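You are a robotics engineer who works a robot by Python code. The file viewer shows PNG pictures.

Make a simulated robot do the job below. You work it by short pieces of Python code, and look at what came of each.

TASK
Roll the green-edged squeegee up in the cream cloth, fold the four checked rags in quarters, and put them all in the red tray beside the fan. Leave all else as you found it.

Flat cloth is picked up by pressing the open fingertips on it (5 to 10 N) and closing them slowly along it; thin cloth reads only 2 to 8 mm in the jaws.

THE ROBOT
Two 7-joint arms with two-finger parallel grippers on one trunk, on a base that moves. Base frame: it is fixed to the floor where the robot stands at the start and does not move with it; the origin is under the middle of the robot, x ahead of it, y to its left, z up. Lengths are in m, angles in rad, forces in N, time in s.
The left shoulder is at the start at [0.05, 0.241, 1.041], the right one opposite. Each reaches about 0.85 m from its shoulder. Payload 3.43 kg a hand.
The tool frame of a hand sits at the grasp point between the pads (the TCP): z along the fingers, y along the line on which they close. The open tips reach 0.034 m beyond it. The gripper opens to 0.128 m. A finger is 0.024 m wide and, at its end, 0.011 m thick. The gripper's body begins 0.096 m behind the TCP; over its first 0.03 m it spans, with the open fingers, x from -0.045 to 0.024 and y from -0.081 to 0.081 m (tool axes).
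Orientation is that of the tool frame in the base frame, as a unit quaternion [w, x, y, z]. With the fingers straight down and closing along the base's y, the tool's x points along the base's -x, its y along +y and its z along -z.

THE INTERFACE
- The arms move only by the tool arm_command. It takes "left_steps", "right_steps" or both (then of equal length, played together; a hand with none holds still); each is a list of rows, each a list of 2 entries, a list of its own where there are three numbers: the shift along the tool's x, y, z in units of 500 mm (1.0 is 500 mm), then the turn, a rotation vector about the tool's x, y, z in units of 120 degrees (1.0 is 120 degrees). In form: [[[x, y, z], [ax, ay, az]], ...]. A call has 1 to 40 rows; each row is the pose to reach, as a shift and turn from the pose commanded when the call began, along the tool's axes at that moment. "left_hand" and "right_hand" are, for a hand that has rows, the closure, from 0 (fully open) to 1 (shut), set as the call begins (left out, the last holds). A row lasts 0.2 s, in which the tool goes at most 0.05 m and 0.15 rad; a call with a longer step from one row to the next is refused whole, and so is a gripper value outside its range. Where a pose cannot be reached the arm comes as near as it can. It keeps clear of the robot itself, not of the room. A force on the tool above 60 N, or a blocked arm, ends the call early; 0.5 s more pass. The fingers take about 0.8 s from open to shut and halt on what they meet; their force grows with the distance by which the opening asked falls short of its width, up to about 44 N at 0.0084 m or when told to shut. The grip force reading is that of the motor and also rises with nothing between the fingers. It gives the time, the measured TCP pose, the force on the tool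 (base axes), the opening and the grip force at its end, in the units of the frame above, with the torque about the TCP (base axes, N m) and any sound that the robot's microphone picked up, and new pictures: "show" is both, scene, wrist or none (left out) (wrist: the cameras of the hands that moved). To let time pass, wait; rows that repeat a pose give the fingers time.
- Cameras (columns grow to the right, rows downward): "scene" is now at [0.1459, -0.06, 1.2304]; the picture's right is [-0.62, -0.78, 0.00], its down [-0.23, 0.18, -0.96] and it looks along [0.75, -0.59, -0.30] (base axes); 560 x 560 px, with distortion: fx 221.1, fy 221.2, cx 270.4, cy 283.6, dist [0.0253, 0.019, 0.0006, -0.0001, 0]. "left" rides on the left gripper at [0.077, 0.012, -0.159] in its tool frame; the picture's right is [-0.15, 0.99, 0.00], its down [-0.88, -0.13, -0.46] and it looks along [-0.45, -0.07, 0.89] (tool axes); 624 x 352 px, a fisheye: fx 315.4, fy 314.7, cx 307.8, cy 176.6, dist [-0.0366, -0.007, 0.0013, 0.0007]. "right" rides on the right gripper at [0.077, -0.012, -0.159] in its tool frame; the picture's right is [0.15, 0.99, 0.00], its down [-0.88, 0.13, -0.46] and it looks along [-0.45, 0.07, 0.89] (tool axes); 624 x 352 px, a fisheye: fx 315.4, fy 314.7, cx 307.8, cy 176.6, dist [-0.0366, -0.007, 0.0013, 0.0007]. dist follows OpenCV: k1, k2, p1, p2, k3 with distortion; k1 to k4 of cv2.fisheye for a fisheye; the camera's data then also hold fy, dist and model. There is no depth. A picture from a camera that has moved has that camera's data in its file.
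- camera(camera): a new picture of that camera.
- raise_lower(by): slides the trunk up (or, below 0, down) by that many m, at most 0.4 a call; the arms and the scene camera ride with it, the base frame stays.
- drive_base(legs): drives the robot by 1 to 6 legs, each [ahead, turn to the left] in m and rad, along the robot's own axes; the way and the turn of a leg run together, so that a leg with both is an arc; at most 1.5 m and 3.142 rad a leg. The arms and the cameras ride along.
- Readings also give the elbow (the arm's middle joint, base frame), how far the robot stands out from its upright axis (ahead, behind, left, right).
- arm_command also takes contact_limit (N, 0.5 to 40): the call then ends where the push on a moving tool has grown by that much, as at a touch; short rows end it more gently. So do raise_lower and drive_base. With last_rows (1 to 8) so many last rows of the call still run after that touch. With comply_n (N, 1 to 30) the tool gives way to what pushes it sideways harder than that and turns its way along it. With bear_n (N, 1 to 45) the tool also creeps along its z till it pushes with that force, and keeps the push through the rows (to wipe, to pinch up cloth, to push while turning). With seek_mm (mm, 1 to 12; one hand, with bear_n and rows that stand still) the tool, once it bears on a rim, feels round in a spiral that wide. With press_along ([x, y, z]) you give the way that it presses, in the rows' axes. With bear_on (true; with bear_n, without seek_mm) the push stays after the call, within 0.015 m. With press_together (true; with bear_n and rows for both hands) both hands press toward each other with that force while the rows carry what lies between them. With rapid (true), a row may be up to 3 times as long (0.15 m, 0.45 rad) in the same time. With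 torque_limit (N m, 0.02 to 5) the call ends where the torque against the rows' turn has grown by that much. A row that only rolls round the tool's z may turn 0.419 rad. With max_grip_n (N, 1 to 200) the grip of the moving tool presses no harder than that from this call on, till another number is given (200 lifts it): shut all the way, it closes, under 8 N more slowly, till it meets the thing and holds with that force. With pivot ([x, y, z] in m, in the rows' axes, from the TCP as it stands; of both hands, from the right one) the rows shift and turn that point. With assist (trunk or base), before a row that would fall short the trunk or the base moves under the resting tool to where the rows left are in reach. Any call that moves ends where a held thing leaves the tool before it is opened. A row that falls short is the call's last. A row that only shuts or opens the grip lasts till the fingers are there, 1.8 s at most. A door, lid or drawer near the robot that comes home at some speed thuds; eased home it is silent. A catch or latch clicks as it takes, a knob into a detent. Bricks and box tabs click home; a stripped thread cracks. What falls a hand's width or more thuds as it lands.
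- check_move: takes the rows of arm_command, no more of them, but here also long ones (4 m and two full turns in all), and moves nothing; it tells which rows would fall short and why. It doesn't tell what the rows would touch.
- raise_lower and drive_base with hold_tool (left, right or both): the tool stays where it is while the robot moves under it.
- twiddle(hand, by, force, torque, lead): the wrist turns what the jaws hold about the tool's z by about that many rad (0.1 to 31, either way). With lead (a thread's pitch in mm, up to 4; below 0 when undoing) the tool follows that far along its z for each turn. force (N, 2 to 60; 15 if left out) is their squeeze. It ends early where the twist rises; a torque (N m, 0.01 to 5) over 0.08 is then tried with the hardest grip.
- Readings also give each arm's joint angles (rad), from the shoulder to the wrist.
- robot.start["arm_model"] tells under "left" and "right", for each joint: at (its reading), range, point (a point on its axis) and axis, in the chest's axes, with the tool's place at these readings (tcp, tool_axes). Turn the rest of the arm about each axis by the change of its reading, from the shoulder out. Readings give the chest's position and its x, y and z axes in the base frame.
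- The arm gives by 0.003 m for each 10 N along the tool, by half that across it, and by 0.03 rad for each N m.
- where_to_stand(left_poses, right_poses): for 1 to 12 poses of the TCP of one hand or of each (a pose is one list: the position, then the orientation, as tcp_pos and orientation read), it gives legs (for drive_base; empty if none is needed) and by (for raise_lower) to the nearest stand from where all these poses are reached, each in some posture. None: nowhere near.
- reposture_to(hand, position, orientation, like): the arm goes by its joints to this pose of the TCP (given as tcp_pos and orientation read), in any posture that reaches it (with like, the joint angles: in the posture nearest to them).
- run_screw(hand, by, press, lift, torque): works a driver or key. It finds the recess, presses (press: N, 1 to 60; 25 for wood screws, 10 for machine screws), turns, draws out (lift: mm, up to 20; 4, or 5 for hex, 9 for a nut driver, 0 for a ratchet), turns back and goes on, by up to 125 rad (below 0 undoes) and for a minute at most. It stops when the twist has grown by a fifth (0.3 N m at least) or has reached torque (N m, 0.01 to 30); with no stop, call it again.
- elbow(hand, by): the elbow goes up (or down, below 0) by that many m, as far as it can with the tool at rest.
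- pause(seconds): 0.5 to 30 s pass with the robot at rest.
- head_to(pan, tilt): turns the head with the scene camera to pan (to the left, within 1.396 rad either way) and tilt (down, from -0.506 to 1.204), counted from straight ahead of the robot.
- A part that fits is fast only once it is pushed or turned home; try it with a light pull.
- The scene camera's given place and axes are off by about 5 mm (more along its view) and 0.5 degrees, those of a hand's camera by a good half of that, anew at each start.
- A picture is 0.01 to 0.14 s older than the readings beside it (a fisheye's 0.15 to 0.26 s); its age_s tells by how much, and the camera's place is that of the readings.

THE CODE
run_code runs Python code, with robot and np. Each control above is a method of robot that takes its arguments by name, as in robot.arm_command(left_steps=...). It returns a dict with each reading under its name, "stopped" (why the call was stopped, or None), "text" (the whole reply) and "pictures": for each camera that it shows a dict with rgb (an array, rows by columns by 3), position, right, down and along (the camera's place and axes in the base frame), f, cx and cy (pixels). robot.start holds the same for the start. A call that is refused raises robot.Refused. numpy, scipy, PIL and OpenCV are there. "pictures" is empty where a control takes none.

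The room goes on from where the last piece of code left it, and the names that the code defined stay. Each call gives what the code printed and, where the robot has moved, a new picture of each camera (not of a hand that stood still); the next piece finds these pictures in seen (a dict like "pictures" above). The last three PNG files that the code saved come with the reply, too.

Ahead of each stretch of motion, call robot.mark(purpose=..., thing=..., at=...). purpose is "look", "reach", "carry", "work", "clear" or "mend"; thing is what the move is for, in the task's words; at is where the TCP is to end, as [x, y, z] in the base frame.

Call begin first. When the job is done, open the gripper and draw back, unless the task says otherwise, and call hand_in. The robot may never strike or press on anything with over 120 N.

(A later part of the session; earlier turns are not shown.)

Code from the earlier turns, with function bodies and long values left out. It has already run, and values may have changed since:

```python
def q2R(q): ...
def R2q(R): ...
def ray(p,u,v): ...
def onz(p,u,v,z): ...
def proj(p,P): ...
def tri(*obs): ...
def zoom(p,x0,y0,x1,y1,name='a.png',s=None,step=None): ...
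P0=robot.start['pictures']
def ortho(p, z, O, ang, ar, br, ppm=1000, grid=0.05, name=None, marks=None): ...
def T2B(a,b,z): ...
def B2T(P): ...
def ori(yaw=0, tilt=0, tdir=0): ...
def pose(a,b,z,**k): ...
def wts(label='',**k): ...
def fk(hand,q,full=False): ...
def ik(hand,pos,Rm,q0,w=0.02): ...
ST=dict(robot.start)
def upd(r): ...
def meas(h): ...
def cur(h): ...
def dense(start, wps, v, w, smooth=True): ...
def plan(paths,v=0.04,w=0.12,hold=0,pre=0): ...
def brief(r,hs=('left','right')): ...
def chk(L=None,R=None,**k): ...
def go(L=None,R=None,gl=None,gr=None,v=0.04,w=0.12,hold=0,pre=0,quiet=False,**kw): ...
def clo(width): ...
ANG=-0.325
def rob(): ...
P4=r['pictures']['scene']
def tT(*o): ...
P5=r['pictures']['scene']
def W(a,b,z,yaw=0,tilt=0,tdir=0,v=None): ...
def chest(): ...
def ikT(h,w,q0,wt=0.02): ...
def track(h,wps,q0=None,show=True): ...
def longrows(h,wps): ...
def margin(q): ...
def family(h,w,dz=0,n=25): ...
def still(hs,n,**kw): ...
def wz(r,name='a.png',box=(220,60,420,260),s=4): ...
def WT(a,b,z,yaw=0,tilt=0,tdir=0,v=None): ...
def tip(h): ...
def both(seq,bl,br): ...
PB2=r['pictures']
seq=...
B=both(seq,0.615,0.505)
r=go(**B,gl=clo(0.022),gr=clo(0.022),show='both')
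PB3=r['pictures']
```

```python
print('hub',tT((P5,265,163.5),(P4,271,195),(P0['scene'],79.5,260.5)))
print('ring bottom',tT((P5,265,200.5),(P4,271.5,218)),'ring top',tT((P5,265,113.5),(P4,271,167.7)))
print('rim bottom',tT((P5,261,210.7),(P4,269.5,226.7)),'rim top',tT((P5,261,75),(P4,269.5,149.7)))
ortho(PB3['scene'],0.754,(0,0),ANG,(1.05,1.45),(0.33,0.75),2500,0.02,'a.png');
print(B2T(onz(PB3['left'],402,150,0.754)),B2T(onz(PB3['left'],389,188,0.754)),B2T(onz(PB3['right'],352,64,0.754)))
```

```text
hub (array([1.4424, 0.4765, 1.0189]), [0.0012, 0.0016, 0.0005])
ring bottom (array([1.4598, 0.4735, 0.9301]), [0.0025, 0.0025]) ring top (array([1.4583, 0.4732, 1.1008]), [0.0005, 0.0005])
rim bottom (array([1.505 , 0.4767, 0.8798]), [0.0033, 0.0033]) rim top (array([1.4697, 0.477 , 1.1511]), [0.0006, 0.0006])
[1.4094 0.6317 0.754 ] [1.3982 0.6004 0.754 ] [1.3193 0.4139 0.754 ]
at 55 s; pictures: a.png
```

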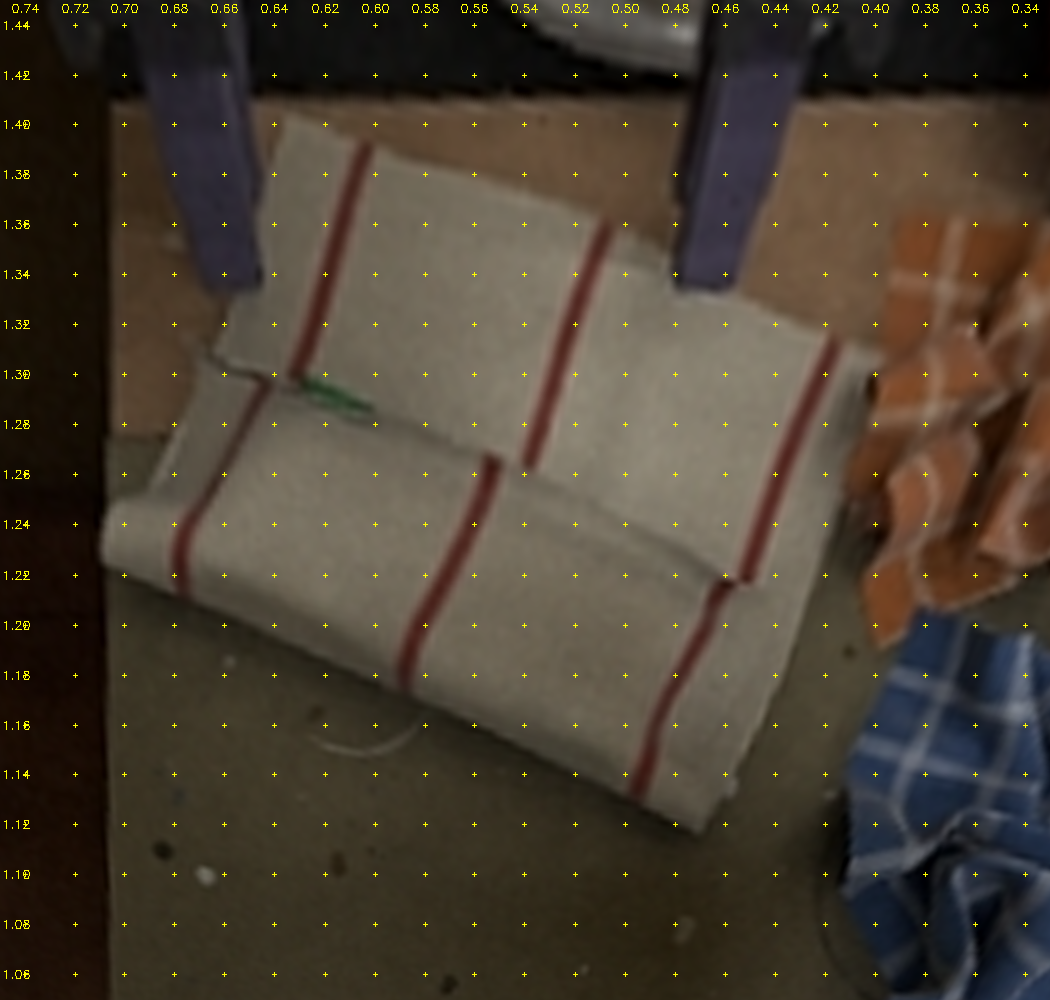

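```python
robot.mark(purpose='reach',thing='the cream cloth',at=list(map(float,T2B(1.328,0.4555,0.787))))
r=upd(robot.drive_base(legs=[[0.04,0.0]],hold_tool='both')); CMD={'left':None,'right':None}
brief(r); print(rob(),r['chest position'])
Lp=[WT(1.375,0.645,0.772,-1.571+0.45),WT(1.3975,0.627,0.760,-1.571+0.45,v=0.012)]
Rp=[WT(1.33,0.459,0.772,1.571-0.4),WT(1.328,0.4555,0.760,1.571-0.4,v=0.012)]
chk(L=Lp,R=Rp)
r=go(L=Lp,R=Rp,gl=clo(0.03),gr=clo(0.025),show='both')
print(tip('left'),tip('right'))
wz(r['pictures'])
```

```text
t=57.1 STOPPED: stopped in leg 1: the robot was blocked (the scanner: something stands in the base's way); the commanded pose is now the measured one
  left T=[1.3411 0.6516 0.8074] F=[-0.9  0.2  0.9] open=0.0220 gf=0.0 q=[ 1.61  0.15 -1.96  1.03  1.82 -1.27 -0.73]
  right T=[1.3406 0.4724 0.8087] F=[-0.8  0.8 -0.4] open=0.0220 gf=0.2 q=[ 1.36  0.31 -1.45  1.13  1.36 -1.54 -0.76]
  > stops so far: 1
  > stopped in leg 1: the robot was blocked (the scanner: something stands in the base's way); the commanded pose is now the measured one
(np.float64(0.7772903856682585), np.float64(0.5843879330955509), 0.0010000000000000009) [0.9233, 0.3079, 1.1213]
8 rows: every row is in reach
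t=59.3
  left T=[1.3965 0.6267 0.7938] F=[-0.9  0.1 -0.5] open=0.0301 gf=0.0 q=[ 1.44 -0.26 -1.9   0.15  1.85 -1.4  -0.71]
  right T=[1.3279 0.4556 0.7936] F=[0.6 2.8 1. ] open=0.0251 gf=0.0 q=[ 1.3   0.38 -1.42  1.23  1.32 -1.53 -0.34]
  > left joints allow a turn about the tool's z of: [2.269, -3.665]
  > right joints allow a turn about the tool's z of: [3.84, -2.618]
  > stops so far: 1
[1.3964 0.6266 0.7598] [1.3278 0.4555 0.7596]
at 59 s; pictures: scene, right, left, a.png
```

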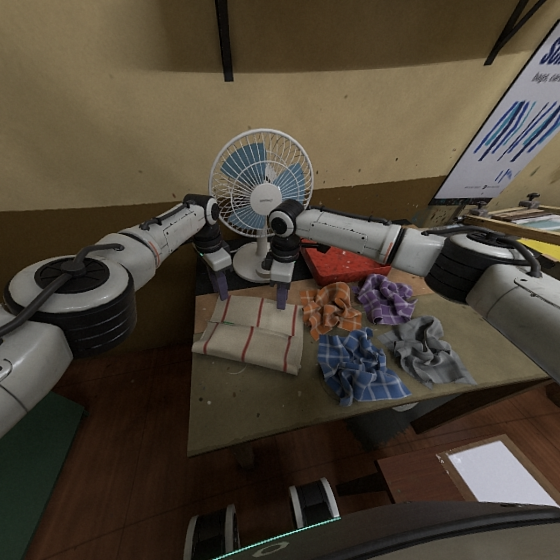

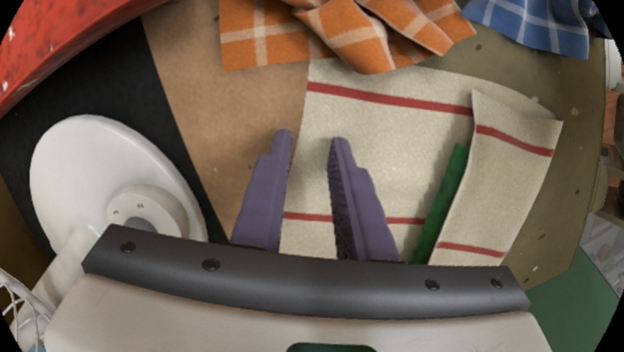

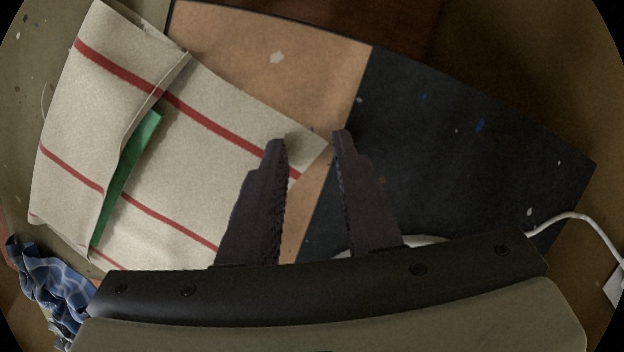

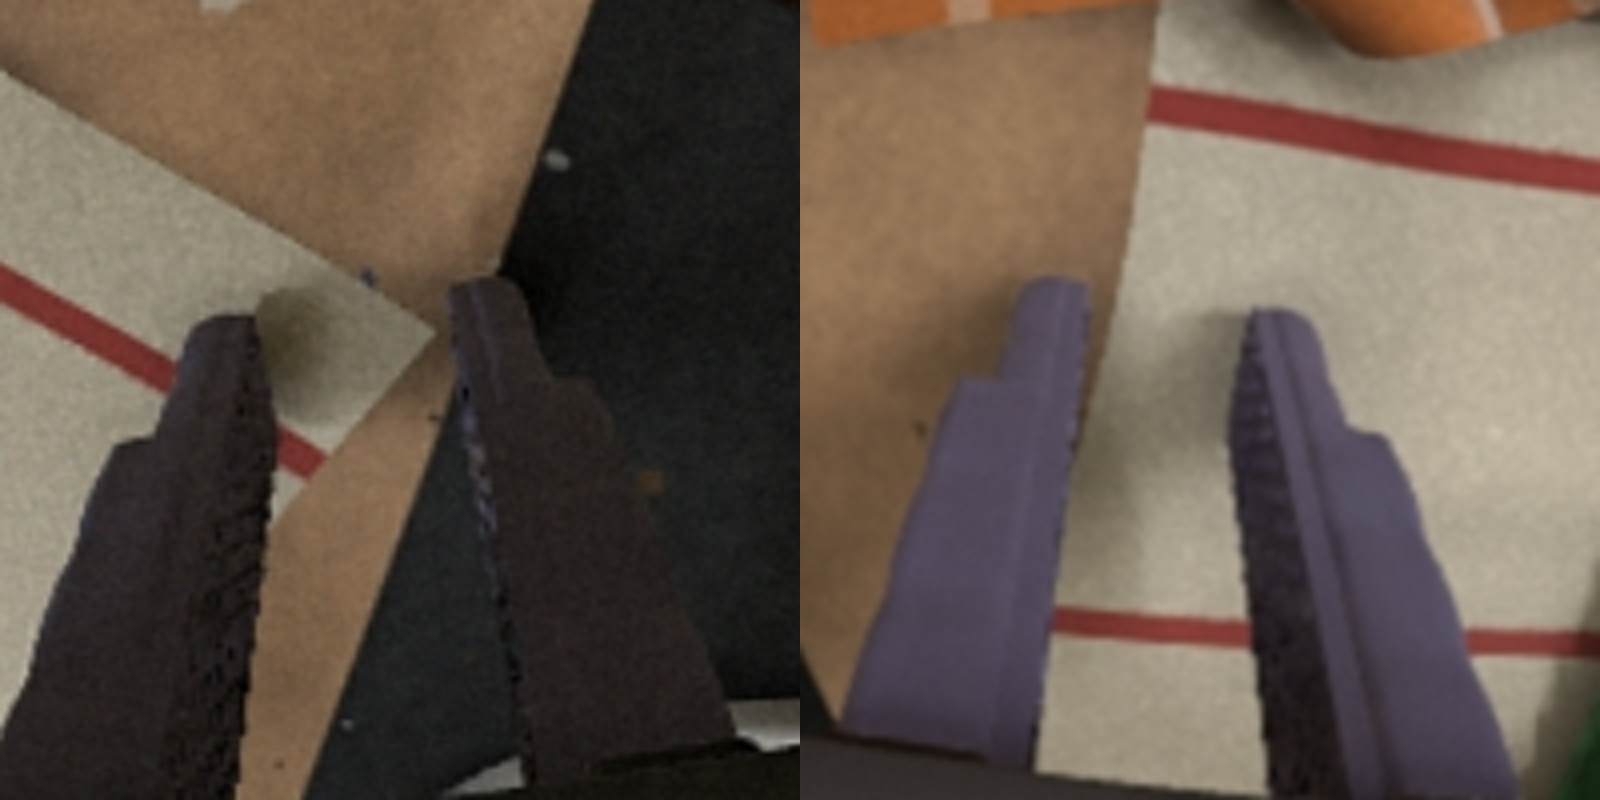

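```python
c=robot.check_move(left_steps=[[[0,0,0.02],[0,0,0]]],right_steps=[[[0,0,0.02],[0,0,0]]]); print(c['text'])
def pinch(hs,n=7,bear=7,grip=25,show='both'):
    r=still(hs,n,bear_n=bear)
    kw={h+'_hand':1.0 for h in hs}
    r=still(hs,5,bear_n=bear,max_grip_n=grip,show=show,**kw)
    for h in hs: print(h,'tip',tip(h))
    return r
if 'every row' in c['text']:
    robot.mark(purpose='work',thing='the cream cloth',at=list(map(float,T2B(1.328,0.4555,0.787))))
    r=pinch(['left','right'])
    PB4=r['pictures']; wz(PB4)
```

```text
left hand would fall short: row 1 (row 1: the arm is stretched; short by 0.007 m and 0.0 rad; the last pose is in reach with the trunk moved by -0.05 m; with assist the robot looks for a place from which the rows are in reach)
at 59 s; pictures: scene
```

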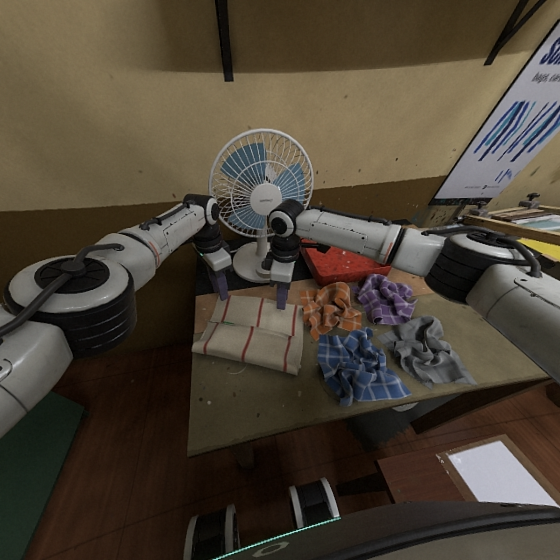

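```python
robot.mark(purpose='reach',thing='the cream cloth',at=list(map(float,T2B(1.328,0.4555,0.787))))
r=upd(robot.raise_lower(by=-0.05,hold_tool='both')); CMD={'left':None,'right':None}
brief(r); print(r['chest position'],tip('left'),tip('right'))
c=robot.check_move(left_steps=[[[0,0,0.02],[0,0,0]]],right_steps=[[[0,0,0.02],[0,0,0]]]); print(c['text'])
if 'every row' in c['text'] and not r['stopped'] and abs(tip('left')[0]-1.3964)<0.004:
    robot.mark(purpose='work',thing='the cream cloth',at=list(map(float,T2B(1.328,0.4555,0.787))))
    r=pinch(['left','right'])
    PB4=r['pictures']; wz(PB4)
```

```text
t=62.2
  left T=[1.3977 0.6267 0.7949] F=[-0.3  1.5 -0.2] open=0.0301 gf=0.0 q=[ 1.5  -0.22 -2.01  0.25  1.97 -1.4  -0.67]
  right T=[1.3279 0.4554 0.7946] F=[-1.  -1.6 -0.9] open=0.0251 gf=0.1 q=[ 1.31  0.39 -1.37  1.25  1.31 -1.58 -0.34]
  > right hand out of reach, approached as far as the arm can: row 1
  > stops so far: 1
[0.9233, 0.3079, 1.1051] [1.3976 0.6266 0.7609] [1.3279 0.4553 0.7606]
every row is in reach
t=63.9
  left T=[1.3973 0.6271 0.7855] F=[2.  0.2 6.7] open=0.0299 gf=0.1 q=[ 1.46 -0.27 -2.01  0.14  1.96 -1.4  -0.72]
  right T=[1.3284 0.4552 0.7851] F=[-0.9 -2.1  7.8] open=0.0251 gf=0.4 q=[ 1.29  0.38 -1.38  1.23  1.3  -1.57 -0.35]
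  > left joints allow a turn about the tool's z of: [2.269, -3.665]
  > right joints allow a turn about the tool's z of: [3.665, -2.618]
  > stops so far: 1
t=69.8
  left T=[1.3956 0.6249 0.7855] F=[-2.7  0.1  7.5] open=0.0018 gf=27.7 q=[ 1.46 -0.27 -2.    0.15  1.96 -1.41 -0.72]
  right T=[1.328  0.4566 0.7853] F=[-0.3  1.   6.8] open=0.0000 gf=1.2 q=[ 1.29  0.39 -1.38  1.24  1.3  -1.56 -0.35]
  > left joints allow a turn about the tool's z of: [2.269, -0.349]
  > right joints allow a turn about the tool's z of: [3.665, -2.618]
  > stops so far: 1
left tip [1.3955 0.6246 0.7515]
right tip [1.3283 0.4568 0.7513]
at 70 s; pictures: scene, right, left, a.png
```

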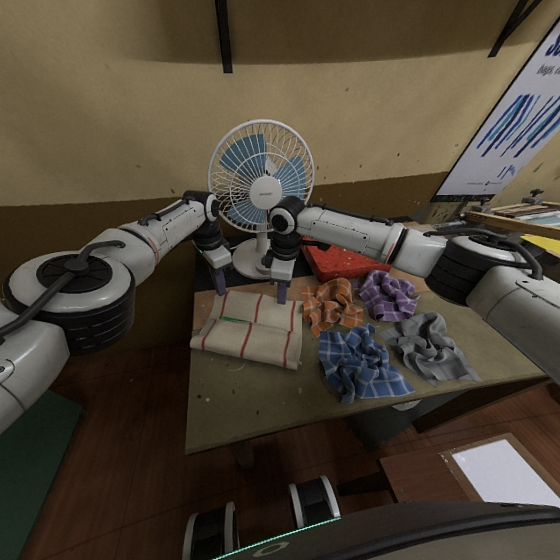

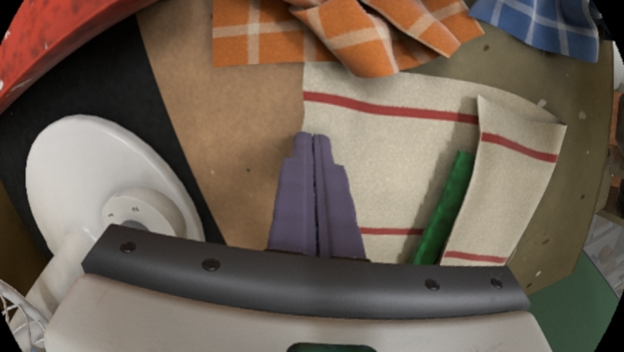

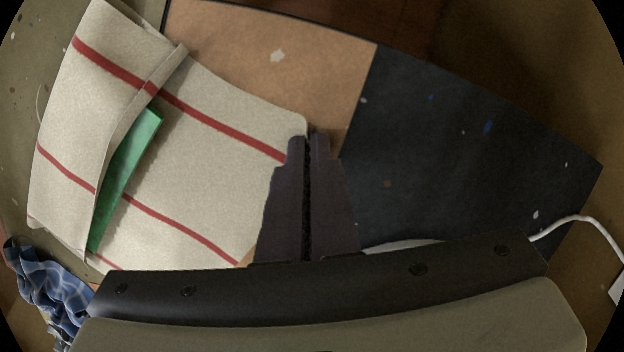

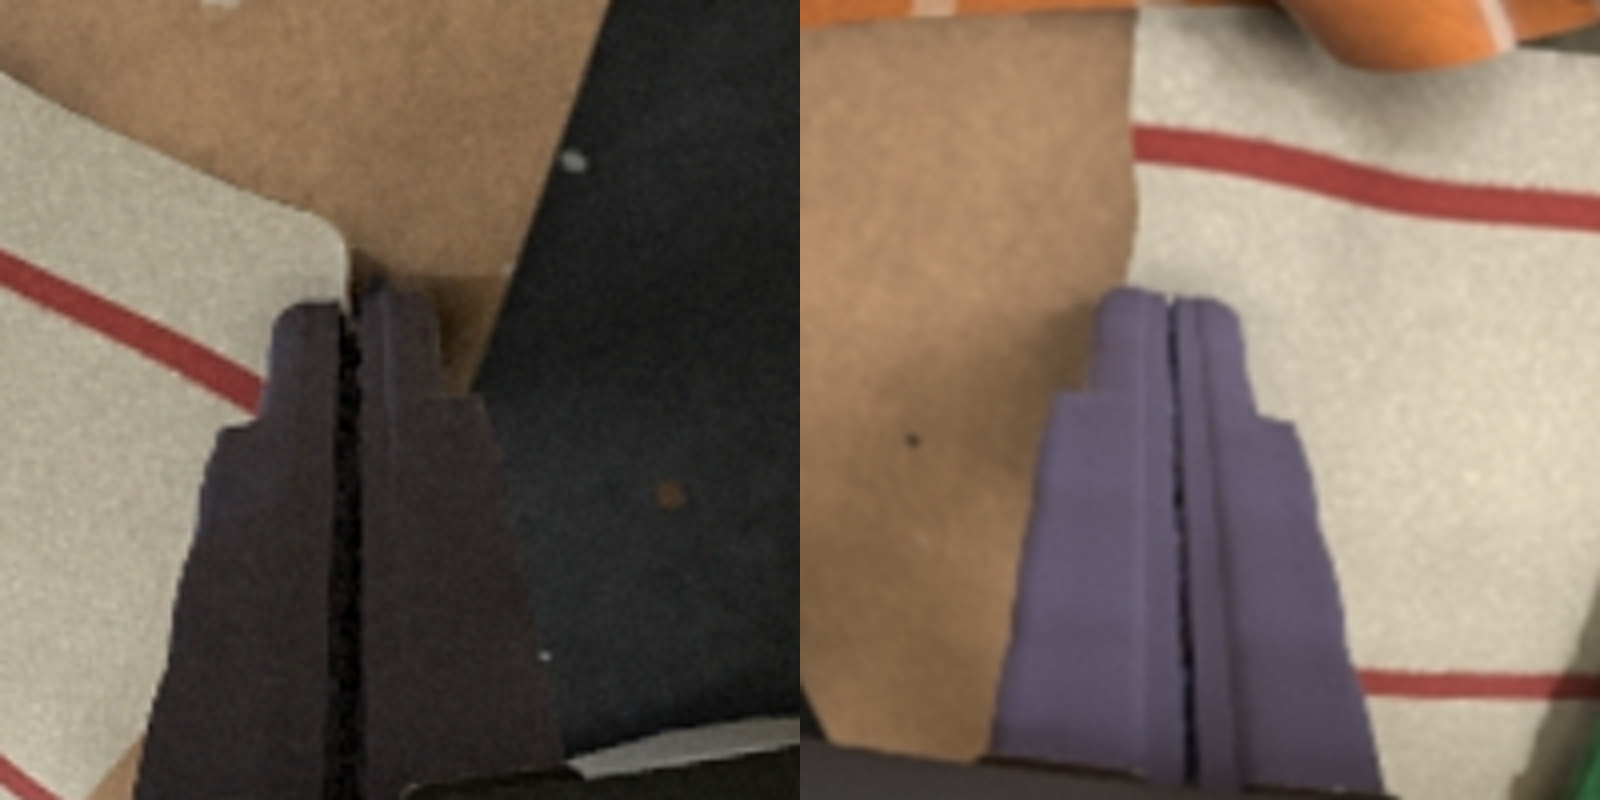

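```python
e1=B2T(onz(PB4['right'],302.5,120,0.7525)); e2=B2T(onz(PB4['right'],304,70,0.7525)); print(e1,e2)
n=np.array([np.cos(-0.4),np.sin(-0.4)]); t_=tip('right')[:2]
off=(e1[:2]-t_)@n; print('edge beyond centre',off)
c_=t_+n*(off+0.002-0.017)
robot.mark(purpose='mend',thing='the cream cloth',at=list(map(float,T2B(c_[0],c_[1],0.787))))
r=go(R=[WT(t_[0],t_[1],0.762,1.571-0.4,v=0.012)],quiet=True)
r=go(R=[WT(c_[0],c_[1],0.760,1.571-0.4,-0.025,-0.4,v=0.01)],gr=clo(0.034),max_grip_n=200,hold=2,show='wrist')
wz(r['pictures'],'b.png')
r=pinch(['right'])
PB5=r['pictures']; wz(PB5)
```

```text
[1.3271 0.4357 0.7525] [1.3182 0.4047 0.7525]
edge beyond centre 0.00715908410625508
t=71.1 STOPPED: stopped in row 1 (right hand): the held thing left the tool; the commanded pose is now the measured one
  right T=[1.3282 0.4554 0.792 ] F=[ 0.7  1.4 -1.4] open=0.0000 gf=0.0 q=[ 1.31  0.38 -1.37  1.23  1.31 -1.59 -0.34]
  > right joints allow a turn about the tool's z of: [3.665, -2.618]
  > stops so far: 1
  > stopped in row 1 (right hand): the held thing left the tool; the commanded pose is now the measured one
t=71.7
  right T=[1.3219 0.4598 0.7946] F=[ 1.2 -0.2 -2.4] open=0.0341 gf=0.1 q=[ 1.3   0.38 -1.36  1.25  1.32 -1.6  -0.34]
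  > right joints allow a turn about the tool's z of: [3.665, -2.618]
  > stops so far: 1
t=73.3
  right T=[1.3218 0.46   0.7855] F=[-2.8  0.3  7.5] open=0.0339 gf=0.1 q=[ 1.29  0.38 -1.37  1.24  1.31 -1.58 -0.34]
  > right joints allow a turn about the tool's z of: [3.665, -2.618]
  > stops so far: 1
t=79.3
  right T=[1.3216 0.4603 0.7852] F=[ 0.8 -1.8  7. ] open=0.0000 gf=10.1 q=[ 1.28  0.38 -1.36  1.25  1.31 -1.58 -0.34]
  > right joints allow a turn about the tool's z of: [3.665, -2.618]
  > stops so far: 1
right tip [1.321  0.4607 0.7512]
at 79 s; pictures: scene, right, b.png, a.png
```

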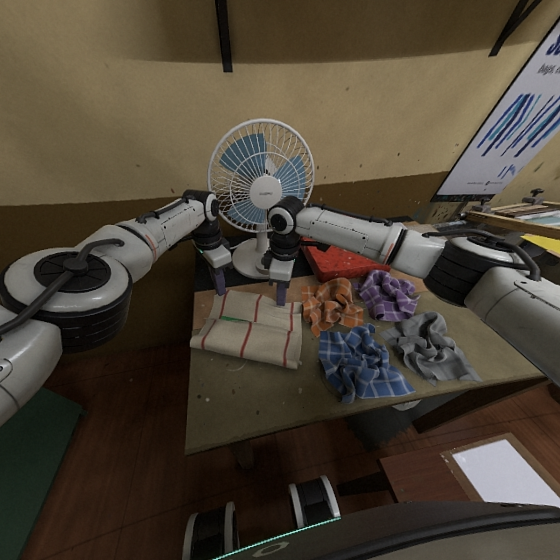

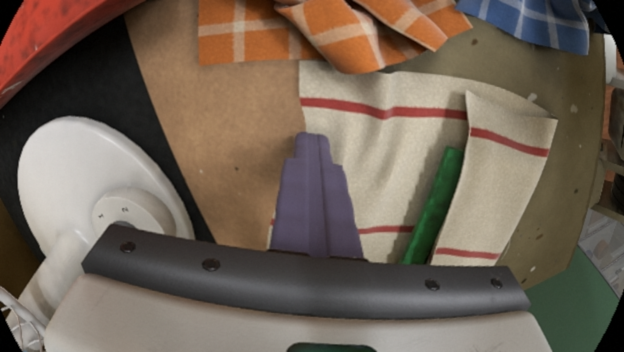

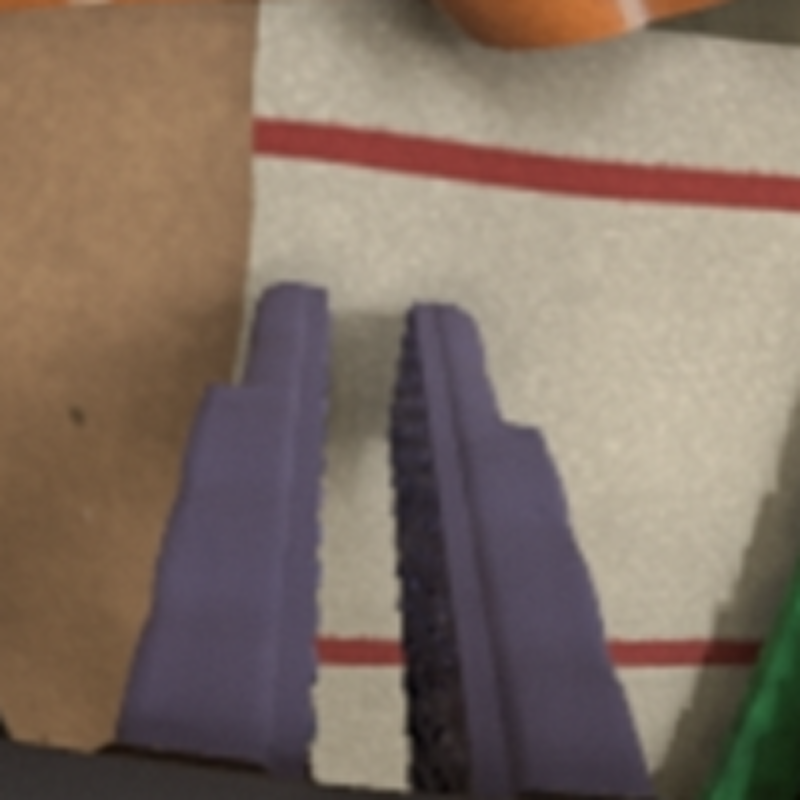

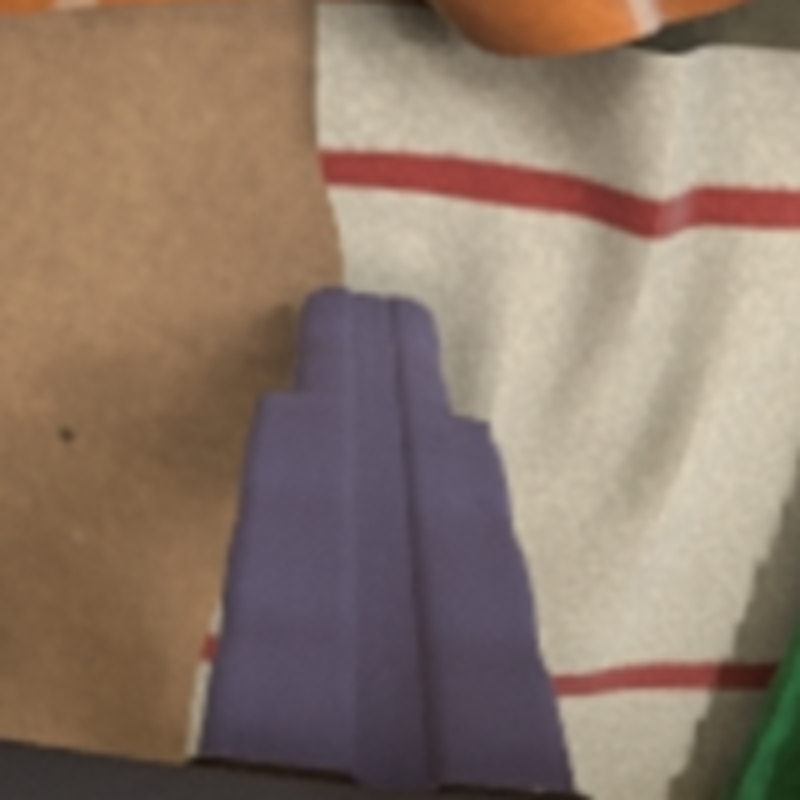

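```python
t_=tip('right')[:2]; c_=t_-n*0.016
robot.mark(purpose='mend',thing='the cream cloth',at=list(map(float,T2B(c_[0],c_[1],0.787))))
r=go(R=[WT(t_[0],t_[1],0.764,1.571-0.4,v=0.012)],quiet=True)
r=go(R=[WT(c_[0],c_[1],0.764,1.571-0.4,v=0.01)],gr=clo(0.032),max_grip_n=200,hold=1)
p=robot.camera(camera='right')['pictures']['right']; print(tip('right'))
def fingers(h,pos=None,R=None,op=None):
    if pos is None: pos,R=meas(h)
    if op is None: op=ST[h+'_opening']
    out=[]
    for sg in(-1,1):
        for x,y in[(-.012,0),(.012,0),(.012,.011),(-.012,.011)]:
            out.append(B2T(pos+R.apply([x,sg*(op/2+y),0.034])))
    return out
ortho(p,0.7525,(0,0),ANG,(1.22,1.40),(0.37,0.55),5000,0.02,'a.png',marks=fingers('right'));
```

```text
t=80.8
  right T=[1.3069 0.466  0.7982] F=[ 1.   1.2 -1.4] open=0.0319 gf=0.1 q=[ 1.29  0.41 -1.36  1.35  1.3  -1.61 -0.25]
  > right joints allow a turn about the tool's z of: [3.316, -2.618]
  > stops so far: 1
[1.3069 0.466  0.7642]
at 81 s; pictures: scene, right, a.png
```

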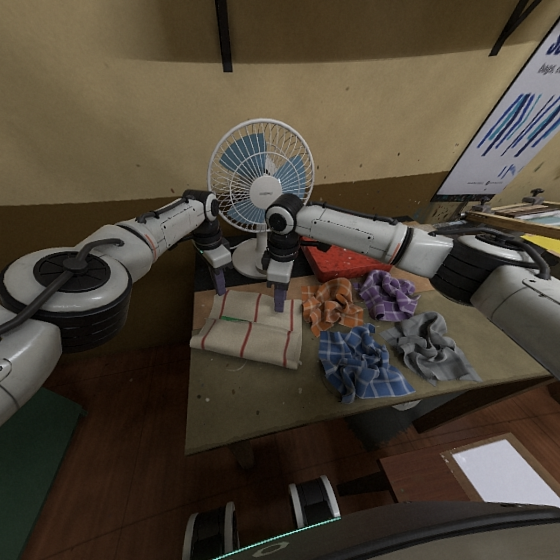

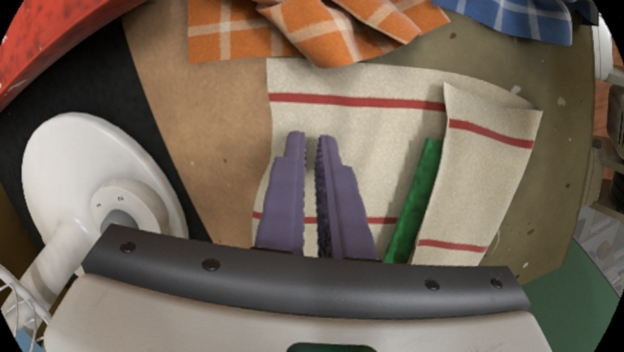

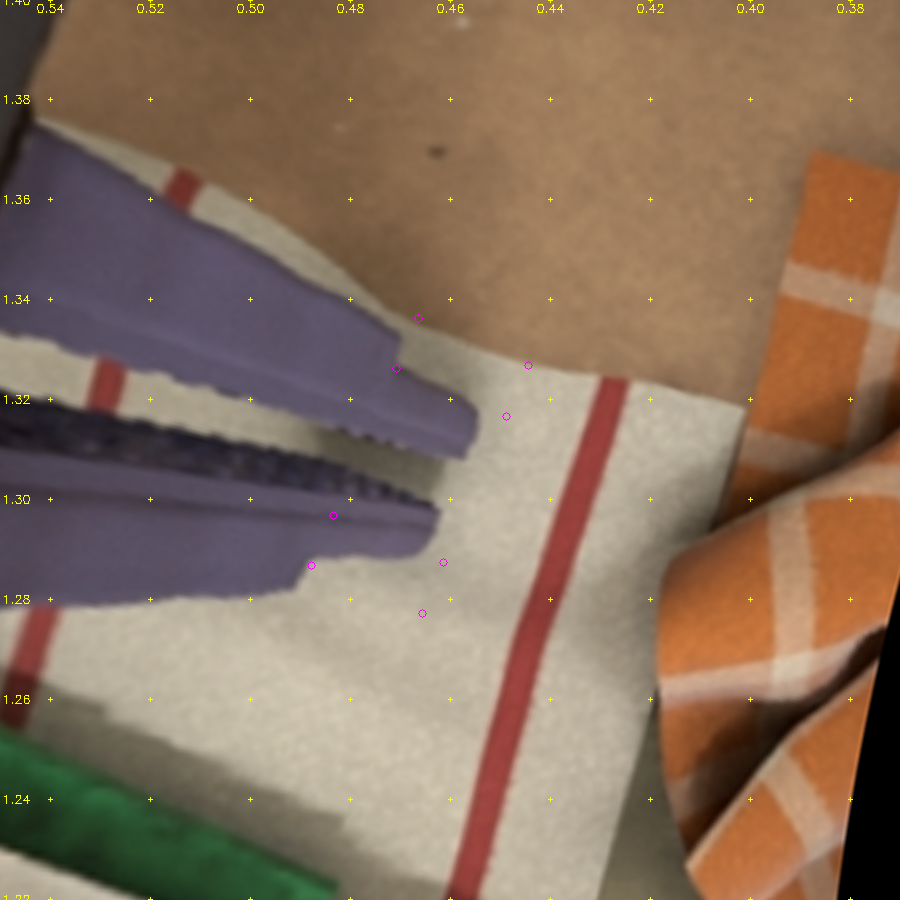

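```python
c_=tip('right')[:2]+n*0.003
r=go(R=[WT(c_[0],c_[1],0.757,1.571-0.4,v=0.01)],quiet=True)
r=pinch(['right'],n=6,bear=9)
PB5=r['pictures']; wz(PB5)
```

```text
t=82.8
  right T=[1.3113 0.4645 0.7858] F=[ 1.9 -1.9  8.5] open=0.0319 gf=0.1 q=[ 1.27  0.4  -1.36  1.32  1.29 -1.59 -0.28]
  > right joints allow a turn about the tool's z of: [3.665, -2.618]
  > stops so far: 1
t=85.6
  right T=[1.3105 0.4654 0.7852] F=[-3.2  0.8  8.9] open=0.0018 gf=27.3 q=[ 1.27  0.4  -1.36  1.32  1.28 -1.59 -0.27]
  > right joints allow a turn about the tool's z of: [3.665, -2.618]
  > stops so far: 1
right tip [1.3105 0.4654 0.7512]
at 86 s; pictures: scene, right, a.png
```

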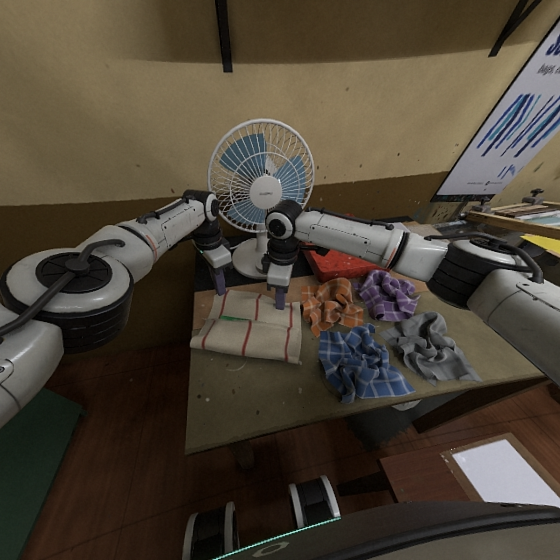

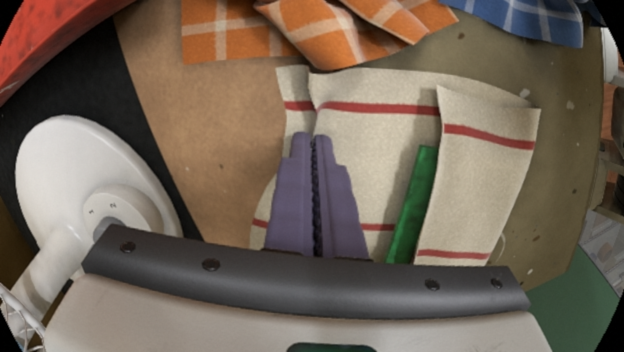

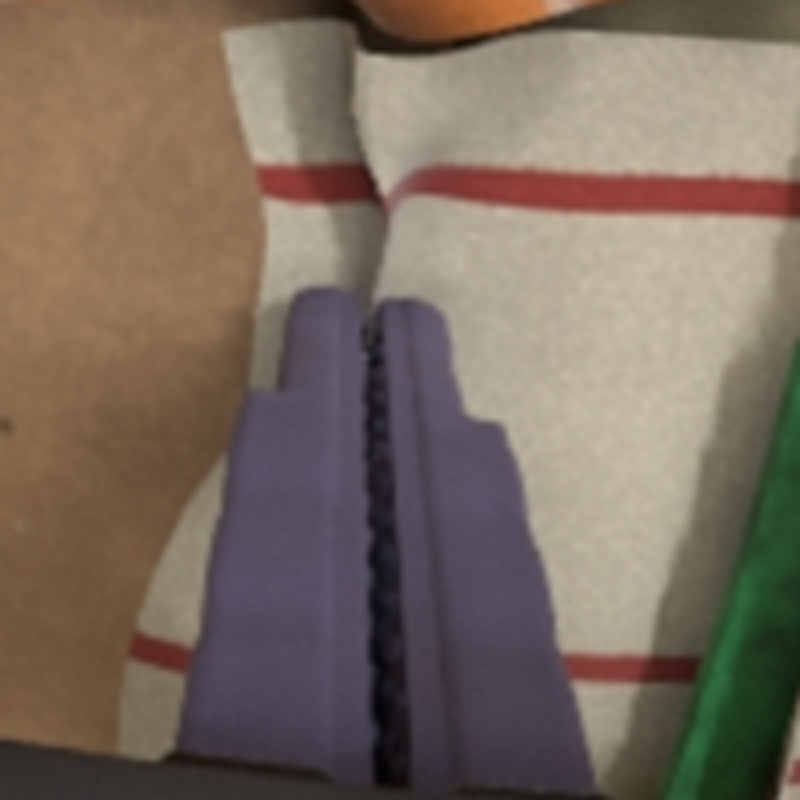

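```python
pl_=robot.camera(camera='left')['pictures']['left']; pr_=robot.camera(camera='right')['pictures']['right']
ortho(pr_,0.771,(0,0),ANG,(1.10,1.43),(0.38,0.72),2500,0.02,'a.png');
ortho(pl_,0.771,(0,0),ANG,(1.10,1.43),(0.38,0.72),2500,0.02,'b.png');
print(tip('left'),tip('right'))
```

```text
[1.3966 0.6255 0.7517] [1.3105 0.4654 0.7512]
at 86 s; pictures: a.png, b.png
```

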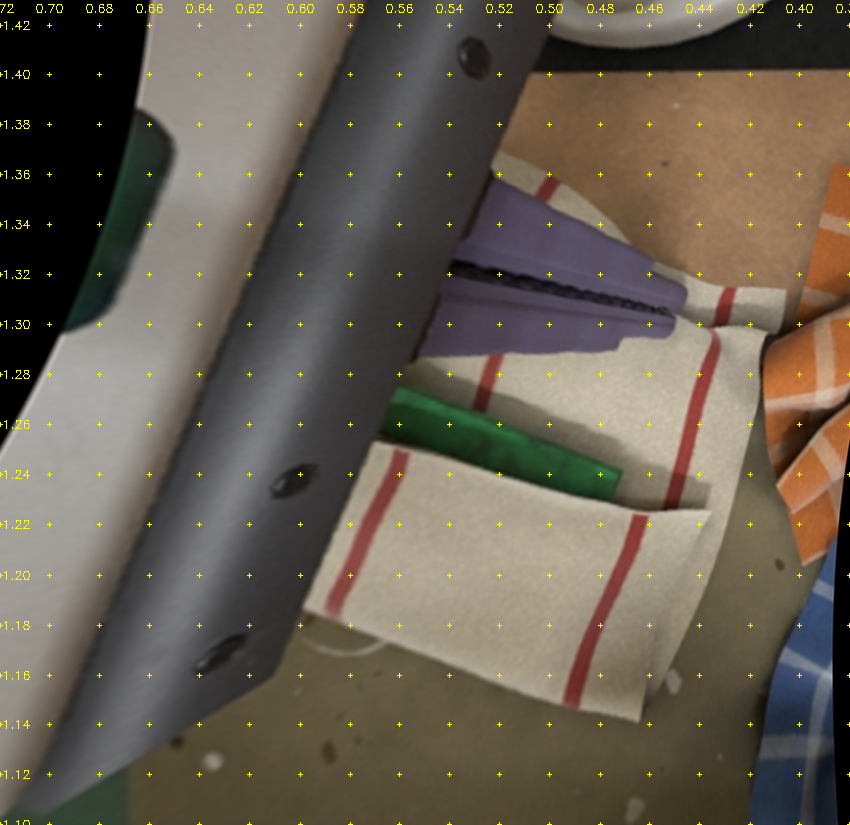

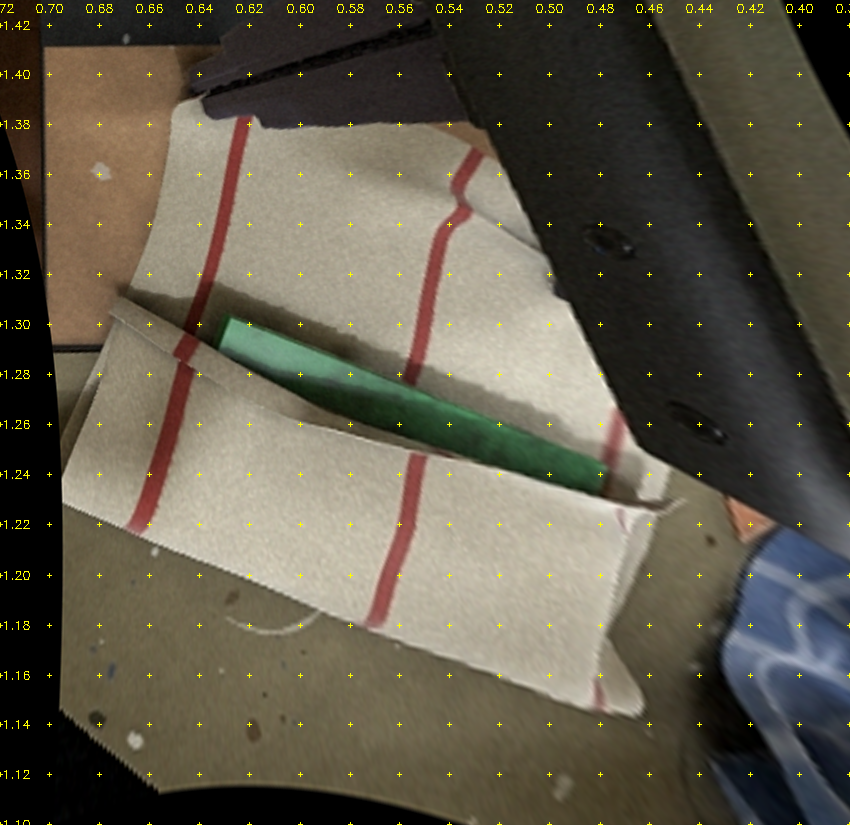

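```python
hd=-0.368; n=np.array([np.cos(hd),np.sin(hd)]); e=np.array([-np.sin(hd),np.cos(hd)]); O=np.array([1.2425,0.471])
def flap(u0,ee,yaws,tilts):
    pts=[]
    r1=u0-0.001; r2=u0-0.0125
    for th in np.radians([20,45,70,90]): pts.append((r1*np.cos(th),0.760+r1*np.sin(th)))
    for th in np.radians([25,50,70]): pts.append((-r2*np.sin(th),0.774+r2*np.cos(th)))
    pts.append((-np.sqrt(r2**2-0.016**2),0.790))
    return [WT(*(O+u*n+ee*e),z,y,t,hd) for (u,z),y,t in zip(pts,yaws,tilts)]
tl=[0,0,0.05,0.12,0.25,0.38,0.48,0.55]
Rp=flap(0.0655,0.019,[1.571+hd]*8,tl)
Lp=flap(0.088,0.1996,[-1.12,-1.15,-1.4,-1.7,-1.95,-2.1,-2.2,-2.25],tl)
robot.mark(purpose='work',thing='the cream cloth',at=list(map(float,Rp[-1][0])))
chk(L=Lp,R=Rp,v=0.02)
r=go(L=Lp,R=Rp,v=0.02,show='both')
print(tip('left'),tip('right'),B2T(Lp[-1][0]),B2T(Rp[-1][0]))
wz(r['pictures'],box=(160,20,480,260),s=2.5)
```

```text
16 rows: every row is in reach
t=90.0
  left T=[1.2306 0.6904 0.8197] F=[-1.6 -0.7  2.1] open=0.0018 gf=27.8 q=[ 1.89  0.61 -2.23  2.19  0.87 -0.9  -0.36]
  right T=[1.1856 0.5127 0.815 ] F=[ 0.8  1.1 -0.2] open=0.0018 gf=26.9 q=[ 1.37  0.34 -1.7   2.11  0.85 -1.8   0.55]
  > left joints allow a turn about the tool's z of: [2.967, -4.887]
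  > right joints allow a turn about the tool's z of: [2.618, -4.014]
  > stops so far: 1
[1.2471 0.684  0.7907] [1.2019 0.5065 0.7859] [1.2289 0.6902 0.819 ] [1.1856 0.5133 0.819 ]
at 90 s; pictures: scene, right, left, a.png
```

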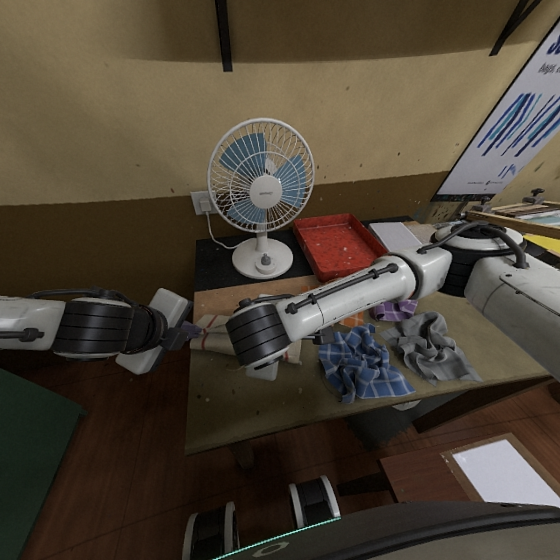

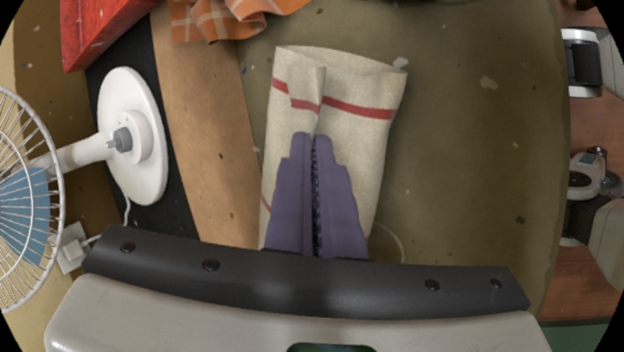

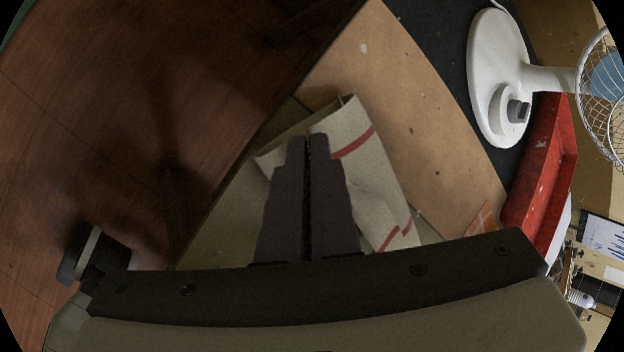

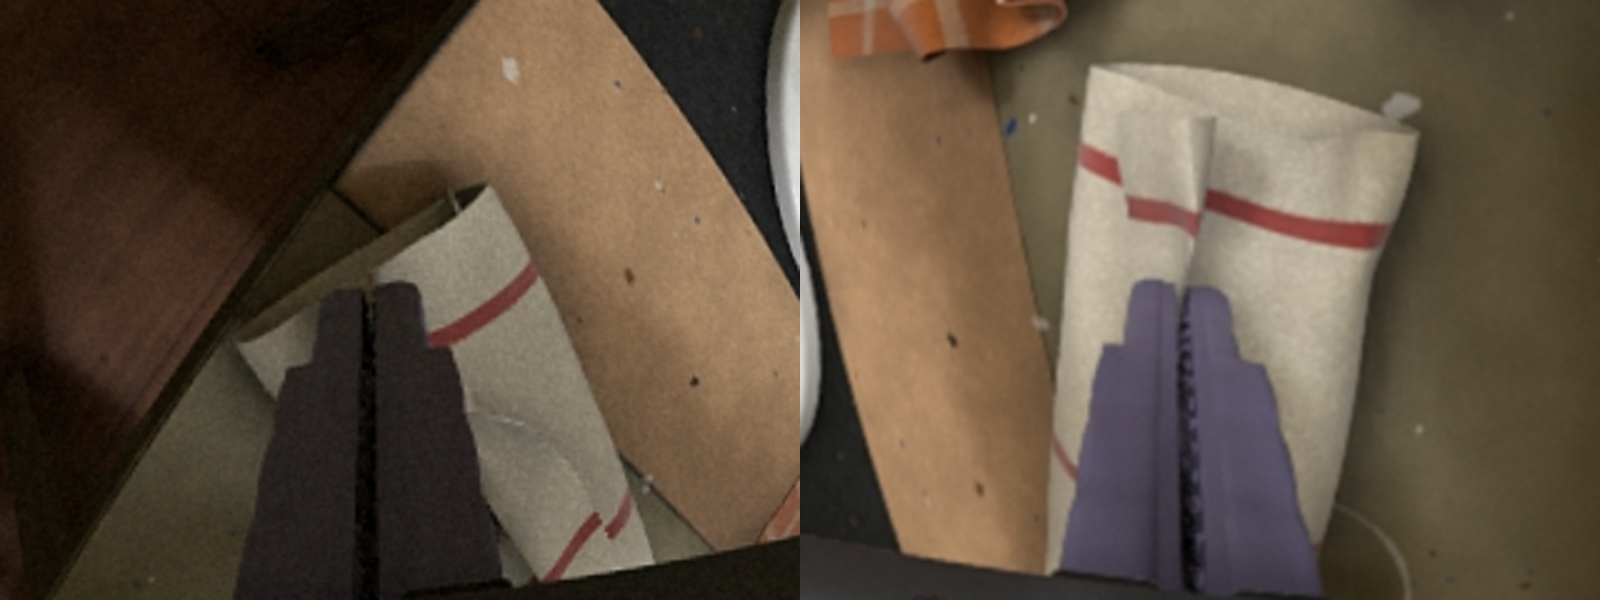

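```python
t_=tip('right')[:2]; CMD['right']=None
robot.mark(purpose='clear',thing='the cream cloth',at=list(map(float,T2B(1.20,0.48,0.87))))
r=go(R=[WT(*(t_-0.008*n),0.797,1.571+hd,0.5,hd,v=0.008),WT(*(t_-0.015*n-0.02*e),0.84,1.571+hd,0.1,hd,v=0.03)],gr=clo(0.018),max_grip_n=200,pre=2,hold=1,show='both')
PB6=dict(r['pictures']); PB6['left']=robot.camera(camera='left')['pictures']['left']
ortho(PB6['right'],0.782,(0,0),ANG,(1.10,1.36),(0.40,0.72),3000,0.02,'a.png');
zoom(PB6['left'],230,70,470,270,'b.png',s=5)
zoom(PB6['right'],220,60,420,270,'c.png',s=5)
```

```text
t=92.9
  right T=[1.1774 0.4949 0.8736] F=[-1.5  0.9 -1.4] open=0.0178 gf=0.2 q=[ 1.47  0.52 -1.45  2.    1.42 -1.7   0.26]
  > right joints allow a turn about the tool's z of: [2.793, -3.142]
  > stops so far: 1
at 93 s; pictures: scene, right, a.png, b.png, c.png
```

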